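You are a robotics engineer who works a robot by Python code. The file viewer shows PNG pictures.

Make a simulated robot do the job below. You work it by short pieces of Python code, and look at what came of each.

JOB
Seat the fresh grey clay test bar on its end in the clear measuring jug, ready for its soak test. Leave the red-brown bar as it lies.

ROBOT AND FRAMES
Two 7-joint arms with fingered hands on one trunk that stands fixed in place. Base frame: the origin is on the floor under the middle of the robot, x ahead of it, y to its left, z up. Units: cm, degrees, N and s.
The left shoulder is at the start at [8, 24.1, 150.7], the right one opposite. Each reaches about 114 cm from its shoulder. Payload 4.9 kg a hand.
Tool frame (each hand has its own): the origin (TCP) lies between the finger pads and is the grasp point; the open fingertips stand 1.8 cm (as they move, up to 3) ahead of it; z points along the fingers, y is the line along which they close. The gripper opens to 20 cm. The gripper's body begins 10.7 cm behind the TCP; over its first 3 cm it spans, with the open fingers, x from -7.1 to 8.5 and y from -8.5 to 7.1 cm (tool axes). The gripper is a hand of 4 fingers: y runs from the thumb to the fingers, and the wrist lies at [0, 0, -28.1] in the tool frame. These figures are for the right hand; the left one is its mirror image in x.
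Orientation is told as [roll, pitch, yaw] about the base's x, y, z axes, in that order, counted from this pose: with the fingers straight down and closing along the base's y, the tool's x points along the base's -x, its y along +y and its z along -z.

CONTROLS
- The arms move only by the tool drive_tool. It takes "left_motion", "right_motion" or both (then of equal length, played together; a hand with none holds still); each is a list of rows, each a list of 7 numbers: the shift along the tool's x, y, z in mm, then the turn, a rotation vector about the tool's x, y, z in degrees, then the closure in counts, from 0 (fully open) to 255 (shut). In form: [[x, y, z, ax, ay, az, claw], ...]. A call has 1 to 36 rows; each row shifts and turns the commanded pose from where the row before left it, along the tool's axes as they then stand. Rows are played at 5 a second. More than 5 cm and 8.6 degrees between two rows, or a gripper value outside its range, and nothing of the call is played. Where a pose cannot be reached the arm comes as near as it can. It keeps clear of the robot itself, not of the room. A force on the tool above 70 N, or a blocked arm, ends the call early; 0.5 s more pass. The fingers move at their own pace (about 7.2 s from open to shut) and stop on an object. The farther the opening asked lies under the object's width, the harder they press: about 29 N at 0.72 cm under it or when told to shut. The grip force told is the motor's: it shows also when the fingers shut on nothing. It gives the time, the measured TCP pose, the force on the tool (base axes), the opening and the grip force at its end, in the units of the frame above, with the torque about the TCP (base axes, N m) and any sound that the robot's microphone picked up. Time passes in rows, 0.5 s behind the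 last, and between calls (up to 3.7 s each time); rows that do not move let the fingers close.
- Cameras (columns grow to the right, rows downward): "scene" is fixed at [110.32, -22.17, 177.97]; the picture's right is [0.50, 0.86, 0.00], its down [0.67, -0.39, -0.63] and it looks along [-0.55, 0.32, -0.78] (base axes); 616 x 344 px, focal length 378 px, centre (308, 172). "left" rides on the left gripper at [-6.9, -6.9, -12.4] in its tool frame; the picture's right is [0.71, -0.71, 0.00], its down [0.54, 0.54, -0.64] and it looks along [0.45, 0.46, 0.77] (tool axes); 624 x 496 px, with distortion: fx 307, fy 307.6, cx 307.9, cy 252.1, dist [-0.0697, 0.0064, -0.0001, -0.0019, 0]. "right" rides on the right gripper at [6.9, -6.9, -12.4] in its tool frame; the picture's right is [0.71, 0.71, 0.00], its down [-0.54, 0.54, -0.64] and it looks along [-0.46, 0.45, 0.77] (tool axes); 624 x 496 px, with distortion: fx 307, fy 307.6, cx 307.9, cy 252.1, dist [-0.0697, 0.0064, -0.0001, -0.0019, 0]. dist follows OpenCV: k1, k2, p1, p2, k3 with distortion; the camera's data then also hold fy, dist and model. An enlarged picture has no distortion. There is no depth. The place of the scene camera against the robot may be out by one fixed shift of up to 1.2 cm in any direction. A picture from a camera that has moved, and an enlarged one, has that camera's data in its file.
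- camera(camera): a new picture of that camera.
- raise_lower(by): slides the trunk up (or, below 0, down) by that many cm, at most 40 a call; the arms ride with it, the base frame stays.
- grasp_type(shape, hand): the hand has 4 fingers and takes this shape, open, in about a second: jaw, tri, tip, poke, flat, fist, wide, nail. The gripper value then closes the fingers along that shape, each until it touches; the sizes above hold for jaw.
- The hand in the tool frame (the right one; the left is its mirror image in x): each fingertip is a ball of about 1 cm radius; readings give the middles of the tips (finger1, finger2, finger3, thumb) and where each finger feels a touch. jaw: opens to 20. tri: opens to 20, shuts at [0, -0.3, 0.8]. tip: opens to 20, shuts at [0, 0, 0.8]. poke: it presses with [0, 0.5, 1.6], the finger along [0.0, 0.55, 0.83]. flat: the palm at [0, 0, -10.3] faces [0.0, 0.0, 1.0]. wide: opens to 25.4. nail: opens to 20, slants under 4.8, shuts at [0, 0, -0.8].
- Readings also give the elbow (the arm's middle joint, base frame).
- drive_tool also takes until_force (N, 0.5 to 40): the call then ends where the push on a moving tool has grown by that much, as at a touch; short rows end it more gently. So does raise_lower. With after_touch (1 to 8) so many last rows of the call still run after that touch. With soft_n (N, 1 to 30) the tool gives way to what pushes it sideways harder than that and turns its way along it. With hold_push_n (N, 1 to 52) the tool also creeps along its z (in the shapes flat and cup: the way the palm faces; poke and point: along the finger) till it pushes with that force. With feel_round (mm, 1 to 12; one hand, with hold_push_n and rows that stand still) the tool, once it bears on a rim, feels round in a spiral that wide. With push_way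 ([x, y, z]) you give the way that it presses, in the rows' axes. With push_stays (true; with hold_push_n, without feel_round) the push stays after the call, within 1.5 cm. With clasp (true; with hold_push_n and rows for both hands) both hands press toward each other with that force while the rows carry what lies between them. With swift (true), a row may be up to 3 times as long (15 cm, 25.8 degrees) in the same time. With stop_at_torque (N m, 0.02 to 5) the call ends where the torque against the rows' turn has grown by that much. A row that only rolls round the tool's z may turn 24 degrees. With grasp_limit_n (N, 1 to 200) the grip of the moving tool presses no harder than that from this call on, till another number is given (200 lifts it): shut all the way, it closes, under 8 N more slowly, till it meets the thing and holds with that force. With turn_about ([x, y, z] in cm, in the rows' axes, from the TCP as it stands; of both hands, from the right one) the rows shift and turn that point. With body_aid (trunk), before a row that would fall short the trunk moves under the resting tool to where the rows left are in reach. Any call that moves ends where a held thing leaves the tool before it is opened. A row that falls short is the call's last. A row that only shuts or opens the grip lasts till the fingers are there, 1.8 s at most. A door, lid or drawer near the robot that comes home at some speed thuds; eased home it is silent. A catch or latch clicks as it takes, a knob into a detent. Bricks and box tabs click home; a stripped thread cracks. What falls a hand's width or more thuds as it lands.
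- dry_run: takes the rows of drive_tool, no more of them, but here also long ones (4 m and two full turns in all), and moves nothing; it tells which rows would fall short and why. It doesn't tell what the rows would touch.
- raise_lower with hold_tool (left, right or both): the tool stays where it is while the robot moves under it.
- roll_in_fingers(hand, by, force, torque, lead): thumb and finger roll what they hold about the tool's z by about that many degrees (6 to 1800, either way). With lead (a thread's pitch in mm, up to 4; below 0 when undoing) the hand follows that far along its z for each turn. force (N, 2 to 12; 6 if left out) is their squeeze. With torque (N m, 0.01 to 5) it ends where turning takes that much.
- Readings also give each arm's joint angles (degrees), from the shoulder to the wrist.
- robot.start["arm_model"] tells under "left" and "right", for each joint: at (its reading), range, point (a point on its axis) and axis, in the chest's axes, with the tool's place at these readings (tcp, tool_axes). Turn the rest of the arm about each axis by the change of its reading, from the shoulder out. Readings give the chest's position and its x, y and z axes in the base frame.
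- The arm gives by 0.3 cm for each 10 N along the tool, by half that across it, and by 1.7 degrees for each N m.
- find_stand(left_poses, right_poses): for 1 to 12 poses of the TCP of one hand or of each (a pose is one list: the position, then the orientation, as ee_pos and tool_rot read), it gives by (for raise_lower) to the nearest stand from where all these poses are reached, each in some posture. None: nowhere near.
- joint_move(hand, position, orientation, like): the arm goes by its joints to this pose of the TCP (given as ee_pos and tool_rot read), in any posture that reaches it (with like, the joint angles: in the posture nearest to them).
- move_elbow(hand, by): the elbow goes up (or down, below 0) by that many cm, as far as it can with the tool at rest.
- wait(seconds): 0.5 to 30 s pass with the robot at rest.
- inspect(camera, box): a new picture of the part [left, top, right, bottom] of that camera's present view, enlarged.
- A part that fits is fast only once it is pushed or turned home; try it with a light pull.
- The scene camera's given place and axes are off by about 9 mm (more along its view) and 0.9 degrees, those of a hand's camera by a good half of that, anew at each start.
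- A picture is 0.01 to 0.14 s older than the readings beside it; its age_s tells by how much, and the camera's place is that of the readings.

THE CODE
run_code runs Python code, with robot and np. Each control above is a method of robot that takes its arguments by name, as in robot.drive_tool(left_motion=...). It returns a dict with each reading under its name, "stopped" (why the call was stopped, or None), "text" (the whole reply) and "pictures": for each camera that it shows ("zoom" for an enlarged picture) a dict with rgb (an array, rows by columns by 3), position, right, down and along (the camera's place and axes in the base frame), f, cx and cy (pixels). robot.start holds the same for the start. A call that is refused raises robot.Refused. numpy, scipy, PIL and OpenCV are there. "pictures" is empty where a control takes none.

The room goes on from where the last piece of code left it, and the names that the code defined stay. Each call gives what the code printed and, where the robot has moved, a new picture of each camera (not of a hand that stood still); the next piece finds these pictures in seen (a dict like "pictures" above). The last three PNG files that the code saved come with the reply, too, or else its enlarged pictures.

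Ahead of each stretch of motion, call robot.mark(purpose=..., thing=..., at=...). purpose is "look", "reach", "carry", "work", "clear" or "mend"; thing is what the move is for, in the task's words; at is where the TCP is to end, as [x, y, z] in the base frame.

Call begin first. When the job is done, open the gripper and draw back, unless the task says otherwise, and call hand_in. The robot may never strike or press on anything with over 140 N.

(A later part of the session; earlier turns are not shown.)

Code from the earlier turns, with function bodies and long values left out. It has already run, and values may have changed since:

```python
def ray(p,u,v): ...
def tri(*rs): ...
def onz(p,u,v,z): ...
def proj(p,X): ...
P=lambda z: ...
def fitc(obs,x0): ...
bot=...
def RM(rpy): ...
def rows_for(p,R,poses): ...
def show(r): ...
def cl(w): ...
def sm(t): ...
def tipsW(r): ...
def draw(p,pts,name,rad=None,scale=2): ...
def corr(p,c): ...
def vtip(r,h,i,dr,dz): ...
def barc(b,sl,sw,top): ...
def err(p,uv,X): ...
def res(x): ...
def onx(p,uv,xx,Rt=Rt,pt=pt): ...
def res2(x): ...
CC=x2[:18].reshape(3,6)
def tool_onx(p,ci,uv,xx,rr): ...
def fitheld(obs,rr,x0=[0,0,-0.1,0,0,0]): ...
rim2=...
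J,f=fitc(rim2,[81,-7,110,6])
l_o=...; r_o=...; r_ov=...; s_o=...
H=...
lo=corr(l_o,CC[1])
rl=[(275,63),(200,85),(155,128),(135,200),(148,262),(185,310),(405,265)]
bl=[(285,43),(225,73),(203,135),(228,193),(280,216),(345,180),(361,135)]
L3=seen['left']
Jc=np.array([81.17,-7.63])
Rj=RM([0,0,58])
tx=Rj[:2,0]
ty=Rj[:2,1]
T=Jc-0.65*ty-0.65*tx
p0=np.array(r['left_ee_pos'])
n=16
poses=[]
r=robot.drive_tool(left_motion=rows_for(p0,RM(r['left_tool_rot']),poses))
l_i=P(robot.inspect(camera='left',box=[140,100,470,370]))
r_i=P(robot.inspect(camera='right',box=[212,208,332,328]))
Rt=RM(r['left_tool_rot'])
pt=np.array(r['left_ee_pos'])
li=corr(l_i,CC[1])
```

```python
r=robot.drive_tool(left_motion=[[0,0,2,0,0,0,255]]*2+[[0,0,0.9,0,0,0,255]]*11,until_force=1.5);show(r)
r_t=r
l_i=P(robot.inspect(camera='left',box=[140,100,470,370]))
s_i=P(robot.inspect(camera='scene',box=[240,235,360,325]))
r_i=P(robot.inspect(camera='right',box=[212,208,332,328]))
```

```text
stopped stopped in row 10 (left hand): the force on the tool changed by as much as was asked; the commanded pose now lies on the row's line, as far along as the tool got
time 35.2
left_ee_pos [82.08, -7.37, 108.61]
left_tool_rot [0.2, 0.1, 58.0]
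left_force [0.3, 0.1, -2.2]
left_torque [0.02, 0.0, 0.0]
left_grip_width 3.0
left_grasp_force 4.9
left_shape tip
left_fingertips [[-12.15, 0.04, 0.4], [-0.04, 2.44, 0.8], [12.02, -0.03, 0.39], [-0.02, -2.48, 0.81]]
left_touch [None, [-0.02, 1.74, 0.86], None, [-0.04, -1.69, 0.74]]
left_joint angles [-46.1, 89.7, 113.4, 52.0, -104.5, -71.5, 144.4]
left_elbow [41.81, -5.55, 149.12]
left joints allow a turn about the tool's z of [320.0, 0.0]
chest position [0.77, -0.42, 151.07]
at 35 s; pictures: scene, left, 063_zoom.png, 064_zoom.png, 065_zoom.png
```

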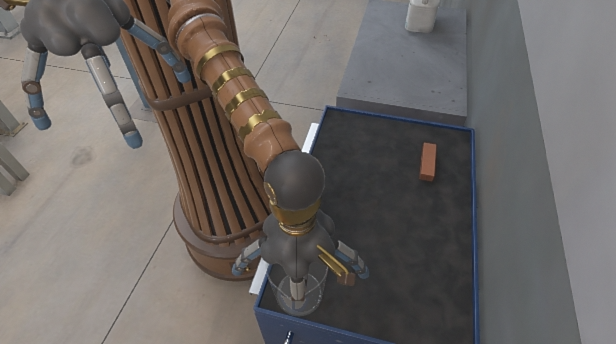

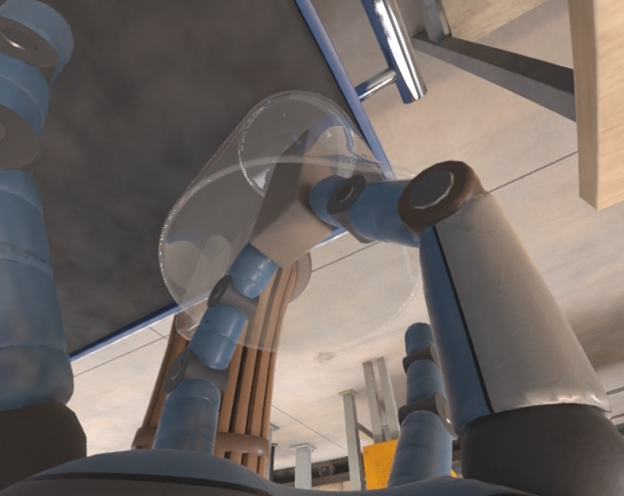

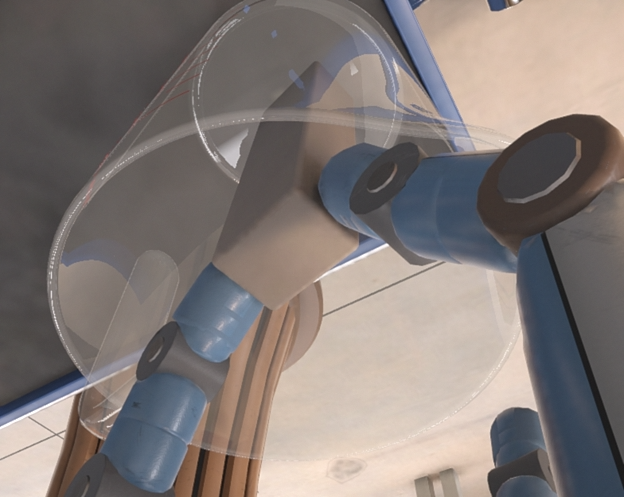

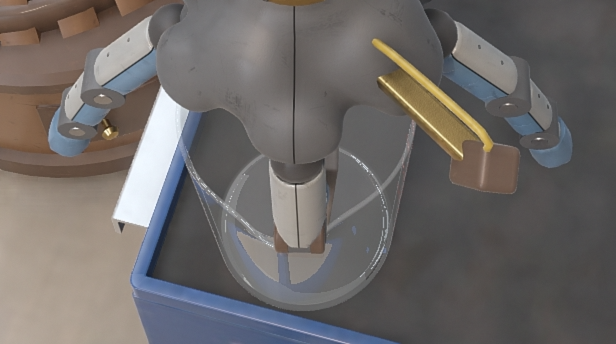

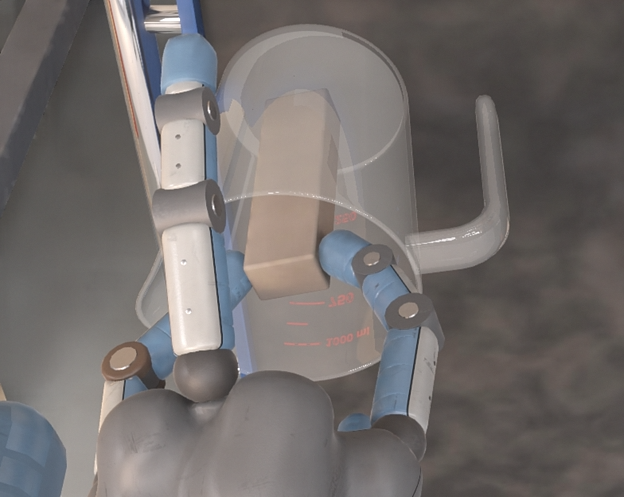

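```python
rows=[[0,0,0.8,0,0,0,255]]*2+[[1.75,-0.1,0.22,0,0,0,255]]*5+[[0,0,0,0,0,0,255]]*3
r=robot.drive_tool(left_motion=rows);show(r)
l_i=P(robot.inspect(camera='left',box=[140,100,470,370]))
s_i=P(robot.inspect(camera='scene',box=[240,235,360,325]))
r_i=P(robot.inspect(camera='right',box=[212,208,332,328]))
```

```text
stopped None
time 37.2
left_ee_pos [81.48, -8.1, 108.49]
left_tool_rot [0.1, 0.1, 58.0]
left_force [-0.2, 0.3, 1.0]
left_mean force [-0.43, 0.02, 0.34]
left_torque [0.01, 0.03, -0.03]
left_grip_width 2.85
left_grasp_force 5.1
left_shape tip
left_fingertips [[-12.15, 0.04, 0.4], [-0.04, 2.44, 0.8], [12.02, -0.03, 0.39], [-0.01, -2.49, 0.94]]
left_touch [None, [0.02, 1.82, 0.84], None, [0.0, -1.66, 0.88]]
left_joint angles [-45.8, 91.6, 118.5, 52.1, -109.5, -68.9, 145.8]
left_elbow [41.85, -5.45, 150.18]
left joints allow a turn about the tool's z of [320.0, 0.0]
chest position [0.72, -0.42, 151.12]
at 37 s; pictures: scene, left, 068_zoom.png, 069_zoom.png, 070_zoom.png
```

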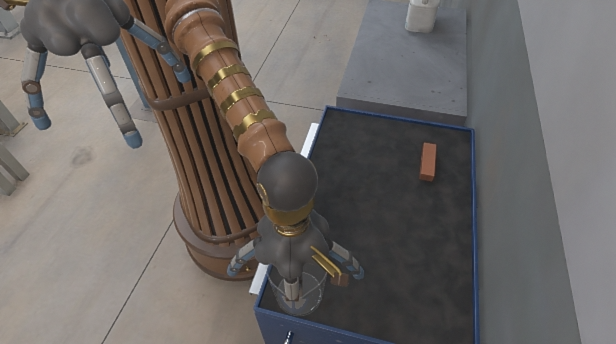

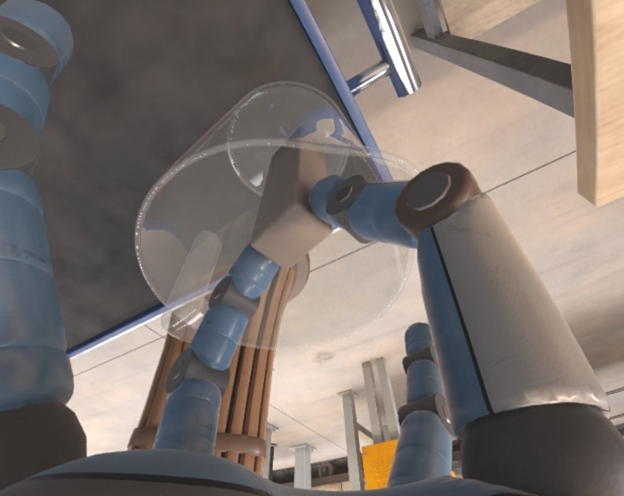

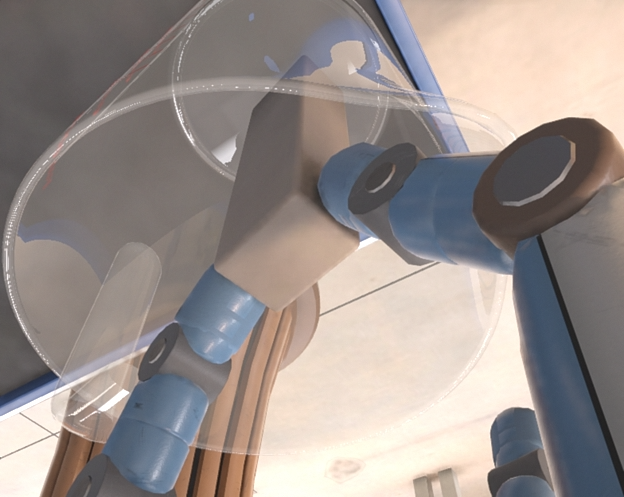

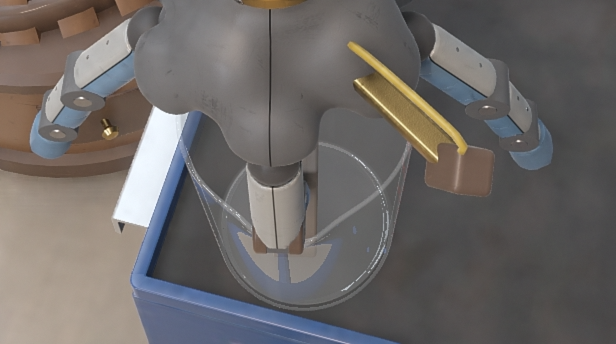

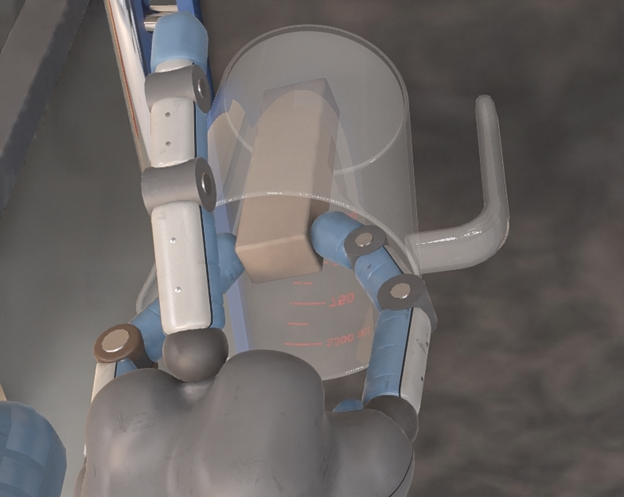

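```python
print(fitheld([(1,l_i,(-1,-1,1),(305,54)),(1,l_i,(-1,-1,0),(298,190)),(1,l_i,(1,-1,0),(361,246)),(1,l_i,(1,1,0),(279,312)),(1,l_i,(-1,1,0),(213,264)),
(2,r_i,(1,-1,1),(264,88)),(2,r_i,(1,1,1),(325,78)),(2,r_i,(1,-1,0),(235,245)),(2,r_i,(1,1,0),(306,234)),(2,r_i,(-1,-1,0),(253,282)),(2,r_i,(-1,1,0),(323,270))],r))
robot.mark(purpose='clear',thing='fresh grey clay test bar',at=[r['left_ee_pos'][0],r['left_ee_pos'][1],128.0])
r=robot.drive_tool(left_motion=[[0,0,0,0,0,0,cl(4.1)]]);show(r)
l_i=P(robot.inspect(camera='left',box=[140,100,470,370]))
r_i=P(robot.inspect(camera='right',box=[212,208,332,328]))
```

```text
(array([-0.25, -0.15,  0.11, -0.69,  1.59, -0.71]), np.float64(0.08870529649243508), array([81.41, -8.18, 96.47]))
stopped None
time 38.7
left_ee_pos [81.73, -8.15, 108.73]
left_tool_rot [0.0, 0.2, 58.0]
left_force [0.8, 0.9, 5.6]
left_mean force [0.52, 0.25, 3.04]
left_torque [-0.06, -0.05, 0.0]
left_grip_width 4.49
left_grasp_force 4.5
left_shape tip
left_fingertips [[-14.61, 0.07, -1.31], [-0.18, 2.57, 0.6], [14.54, 0.01, -1.31], [-0.04, -2.75, 0.59]]
left_touch [None, [0.17, 6.42, -1.87], None, [0.17, -5.86, -1.92]]
left_joint angles [-45.6, 91.7, 118.4, 52.0, -109.5, -69.0, 145.8]
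left_elbow [41.72, -5.57, 150.44]
left joints allow a turn about the tool's z of [320.0, -10.0]
chest position [0.66, -0.37, 151.14]
at 39 s; pictures: scene, left, 073_zoom.png, 074_zoom.png
```

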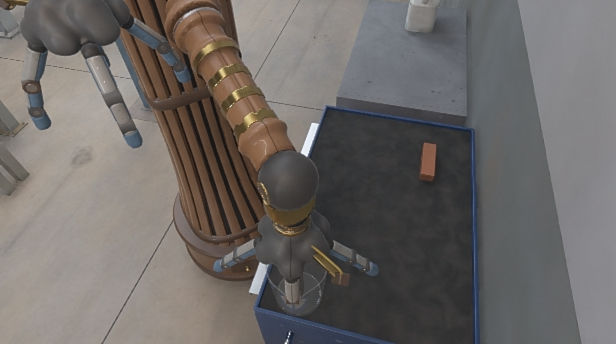

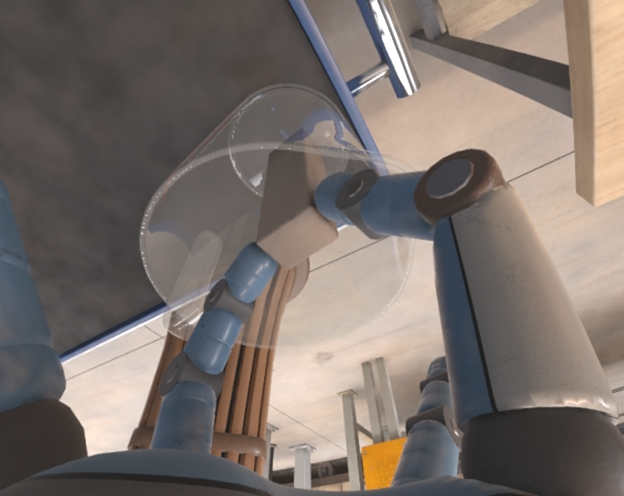

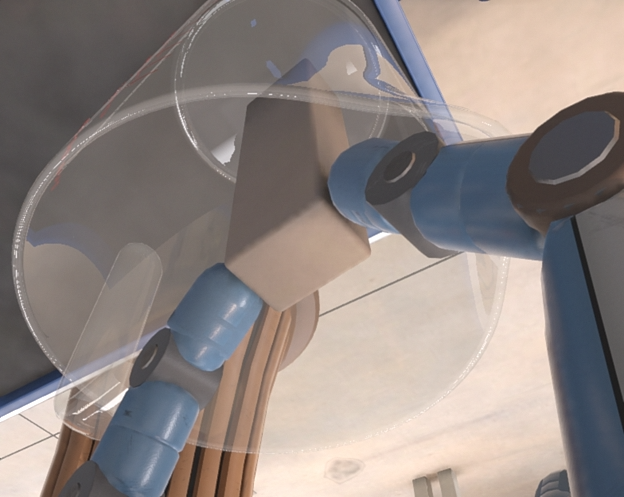

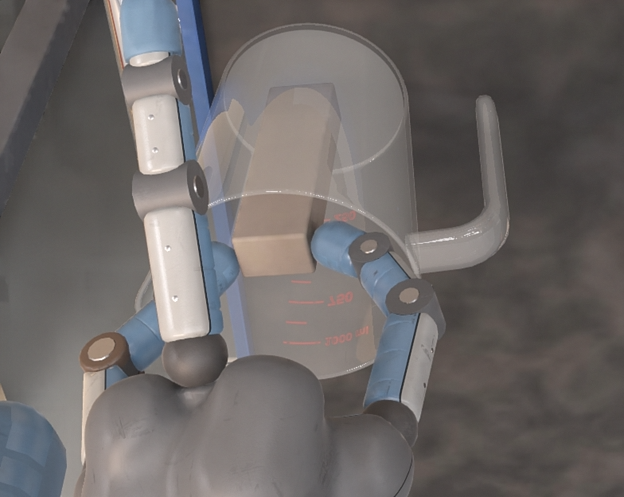

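```python
r=robot.drive_tool(left_motion=[[0,0,-d,0,0,0,cl(4.1)] for d in (1.5,2,2,2.5,3,3)]);show(r)
free=not any(r.get('left_touch') or [])
print('free',free)
if free and r['left_force'][2]>-1.8:
    p0=np.array(r['left_ee_pos']);n=26;poses=[]
    for i in range(1,n+1):
        t=i/n;z=p0[2]+(130-p0[2])*sm(min(1,t*1.1));a=sm(np.clip((t-0.35)/0.65,0,1))
        w=4.1+(20-4.1)*np.clip((t-0.25)/0.75,0,1)
        poses.append(([*(p0[:2]+(np.array([72,12])-p0[:2])*a),z],RM([0,0,58]),cl(w)))
    rows=rows_for(p0,RM(r['left_tool_rot']),poses);d=robot.dry_run(left_motion=rows);print(d['text'])
    if 'every row' in d['text']:
        robot.mark(purpose='clear',thing='fresh grey clay test bar',at=[72,12,130])
        r=robot.drive_tool(left_motion=rows);show(r)
s_e=P(robot.inspect(camera='scene',box=[250,210,350,320]))
r_e=P(robot.inspect(camera='right',box=[215,205,335,305]))
s_r2=P(robot.inspect(camera='scene',box=[385,135,475,190]))
```

```text
stopped stopped in row 6 (left hand): the held thing left the tool; the commanded pose is now the measured one
time 40.1
left_ee_pos [81.59, -8.19, 109.62]
left_tool_rot [0.1, 0.1, 58.0]
left_force [-0.2, 0.1, -0.1]
left_torque [0.03, -0.01, 0.0]
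left_grip_width 3.97
left_grasp_force 0.1
left_shape tip
left_fingertips [[-14.23, 0.01, -0.85], [0.07, 3.01, 0.9], [14.23, 0.03, -0.89], [-0.02, -2.96, 0.86]]
left_joint angles [-46.2, 92.4, 117.8, 52.9, -109.3, -69.6, 145.4]
left_elbow [41.6, -5.67, 151.07]
left joints allow a turn about the tool's z of [320.0, -10.0]
chest position [0.71, -0.4, 151.13]
free True
every row is in reach
left fingertips at the last pose, as now bent (base frame): [[79.4, 24.1, 130.9], [69.3, 13.6, 129.2], [64.4, 0.0, 130.9], [74.4, 10.5, 129.2]]
stopped None
time 45.8
left_ee_pos [71.91, 12.02, 130.02]
left_tool_rot [0.1, 0.2, 58.0]
left_force [0.0, -0.7, -1.0]
left_torque [-0.01, -0.01, 0.0]
left_grip_width 15.3
left_grasp_force 0.1
left_shape tip
left_fingertips [[-14.56, -0.04, -1.32], [0.06, 8.92, 0.85], [14.61, -0.04, -1.3], [-0.05, -8.9, 0.82]]
left_joint angles [-54.6, 109.4, 100.8, 94.1, -108.8, -78.5, 112.4]
left_elbow [36.01, -7.9, 165.3]
left joints allow a turn about the tool's z of [80.0, -60.0]
chest position [0.67, -0.34, 151.14]
at 46 s; pictures: scene, left, 079_zoom.png, 080_zoom.png, 081_zoom.png
```

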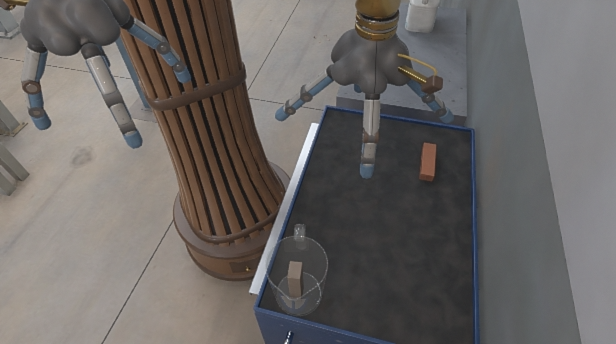

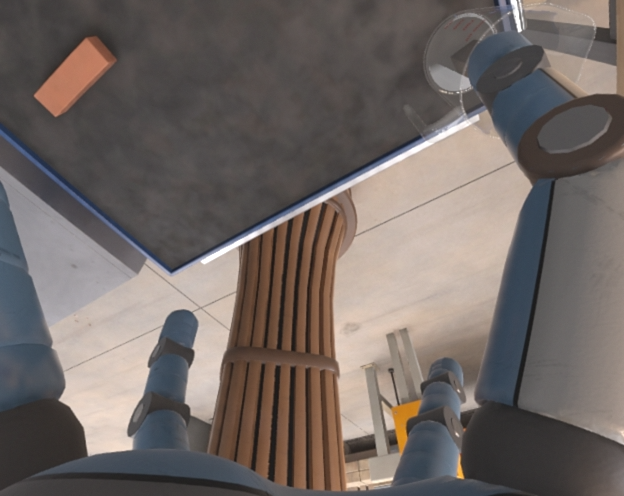

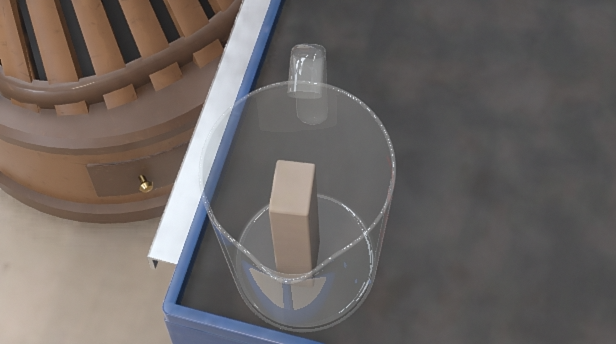

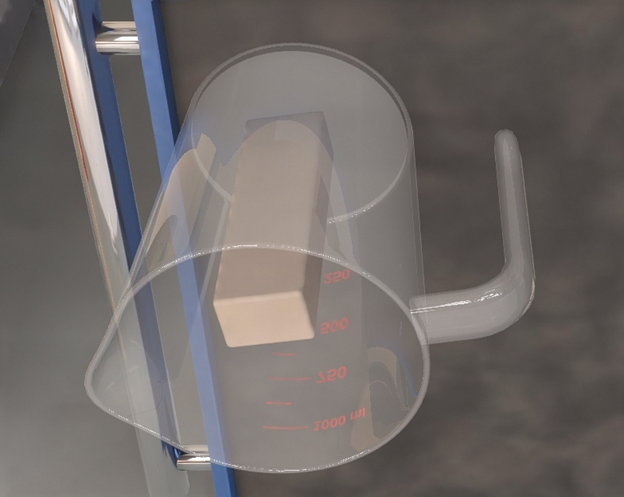

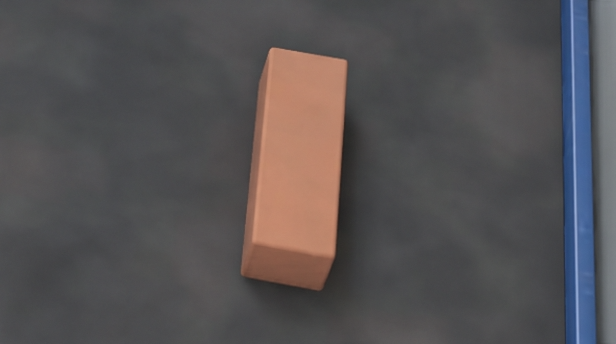

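```python
ref={'left_tool_rot':[0,0,50],'left_ee_pos':[81.4,-8.2,108.5]}
print(fitheld([(0,s_e,(1,1,0),(278,160)),(0,s_e,(-1,1,0),(315,163)),(0,s_e,(1,-1,0),(270,211)),(0,s_e,(-1,-1,0),(308,215)),
(2,r_e,(1,-1,0),(214,298)),(2,r_e,(1,1,0),(302,291)),(2,r_e,(-1,-1,0),(228,347)),(2,r_e,(-1,1,0),(314,339)),(2,r_e,(1,-1,1),(248,119)),(2,r_e,(1,1,1),(323,111))],ref))
```

```text
(array([ 0.1 ,  0.28, -0.07,  0.03, -0.61, -2.38]), np.float64(0.08847360095657564), array([81.21, -8.  , 96.66]))
at 46 s; pictures: none, as the robot has not moved
```

Request:
hand_in()

```text
Handed in.
```

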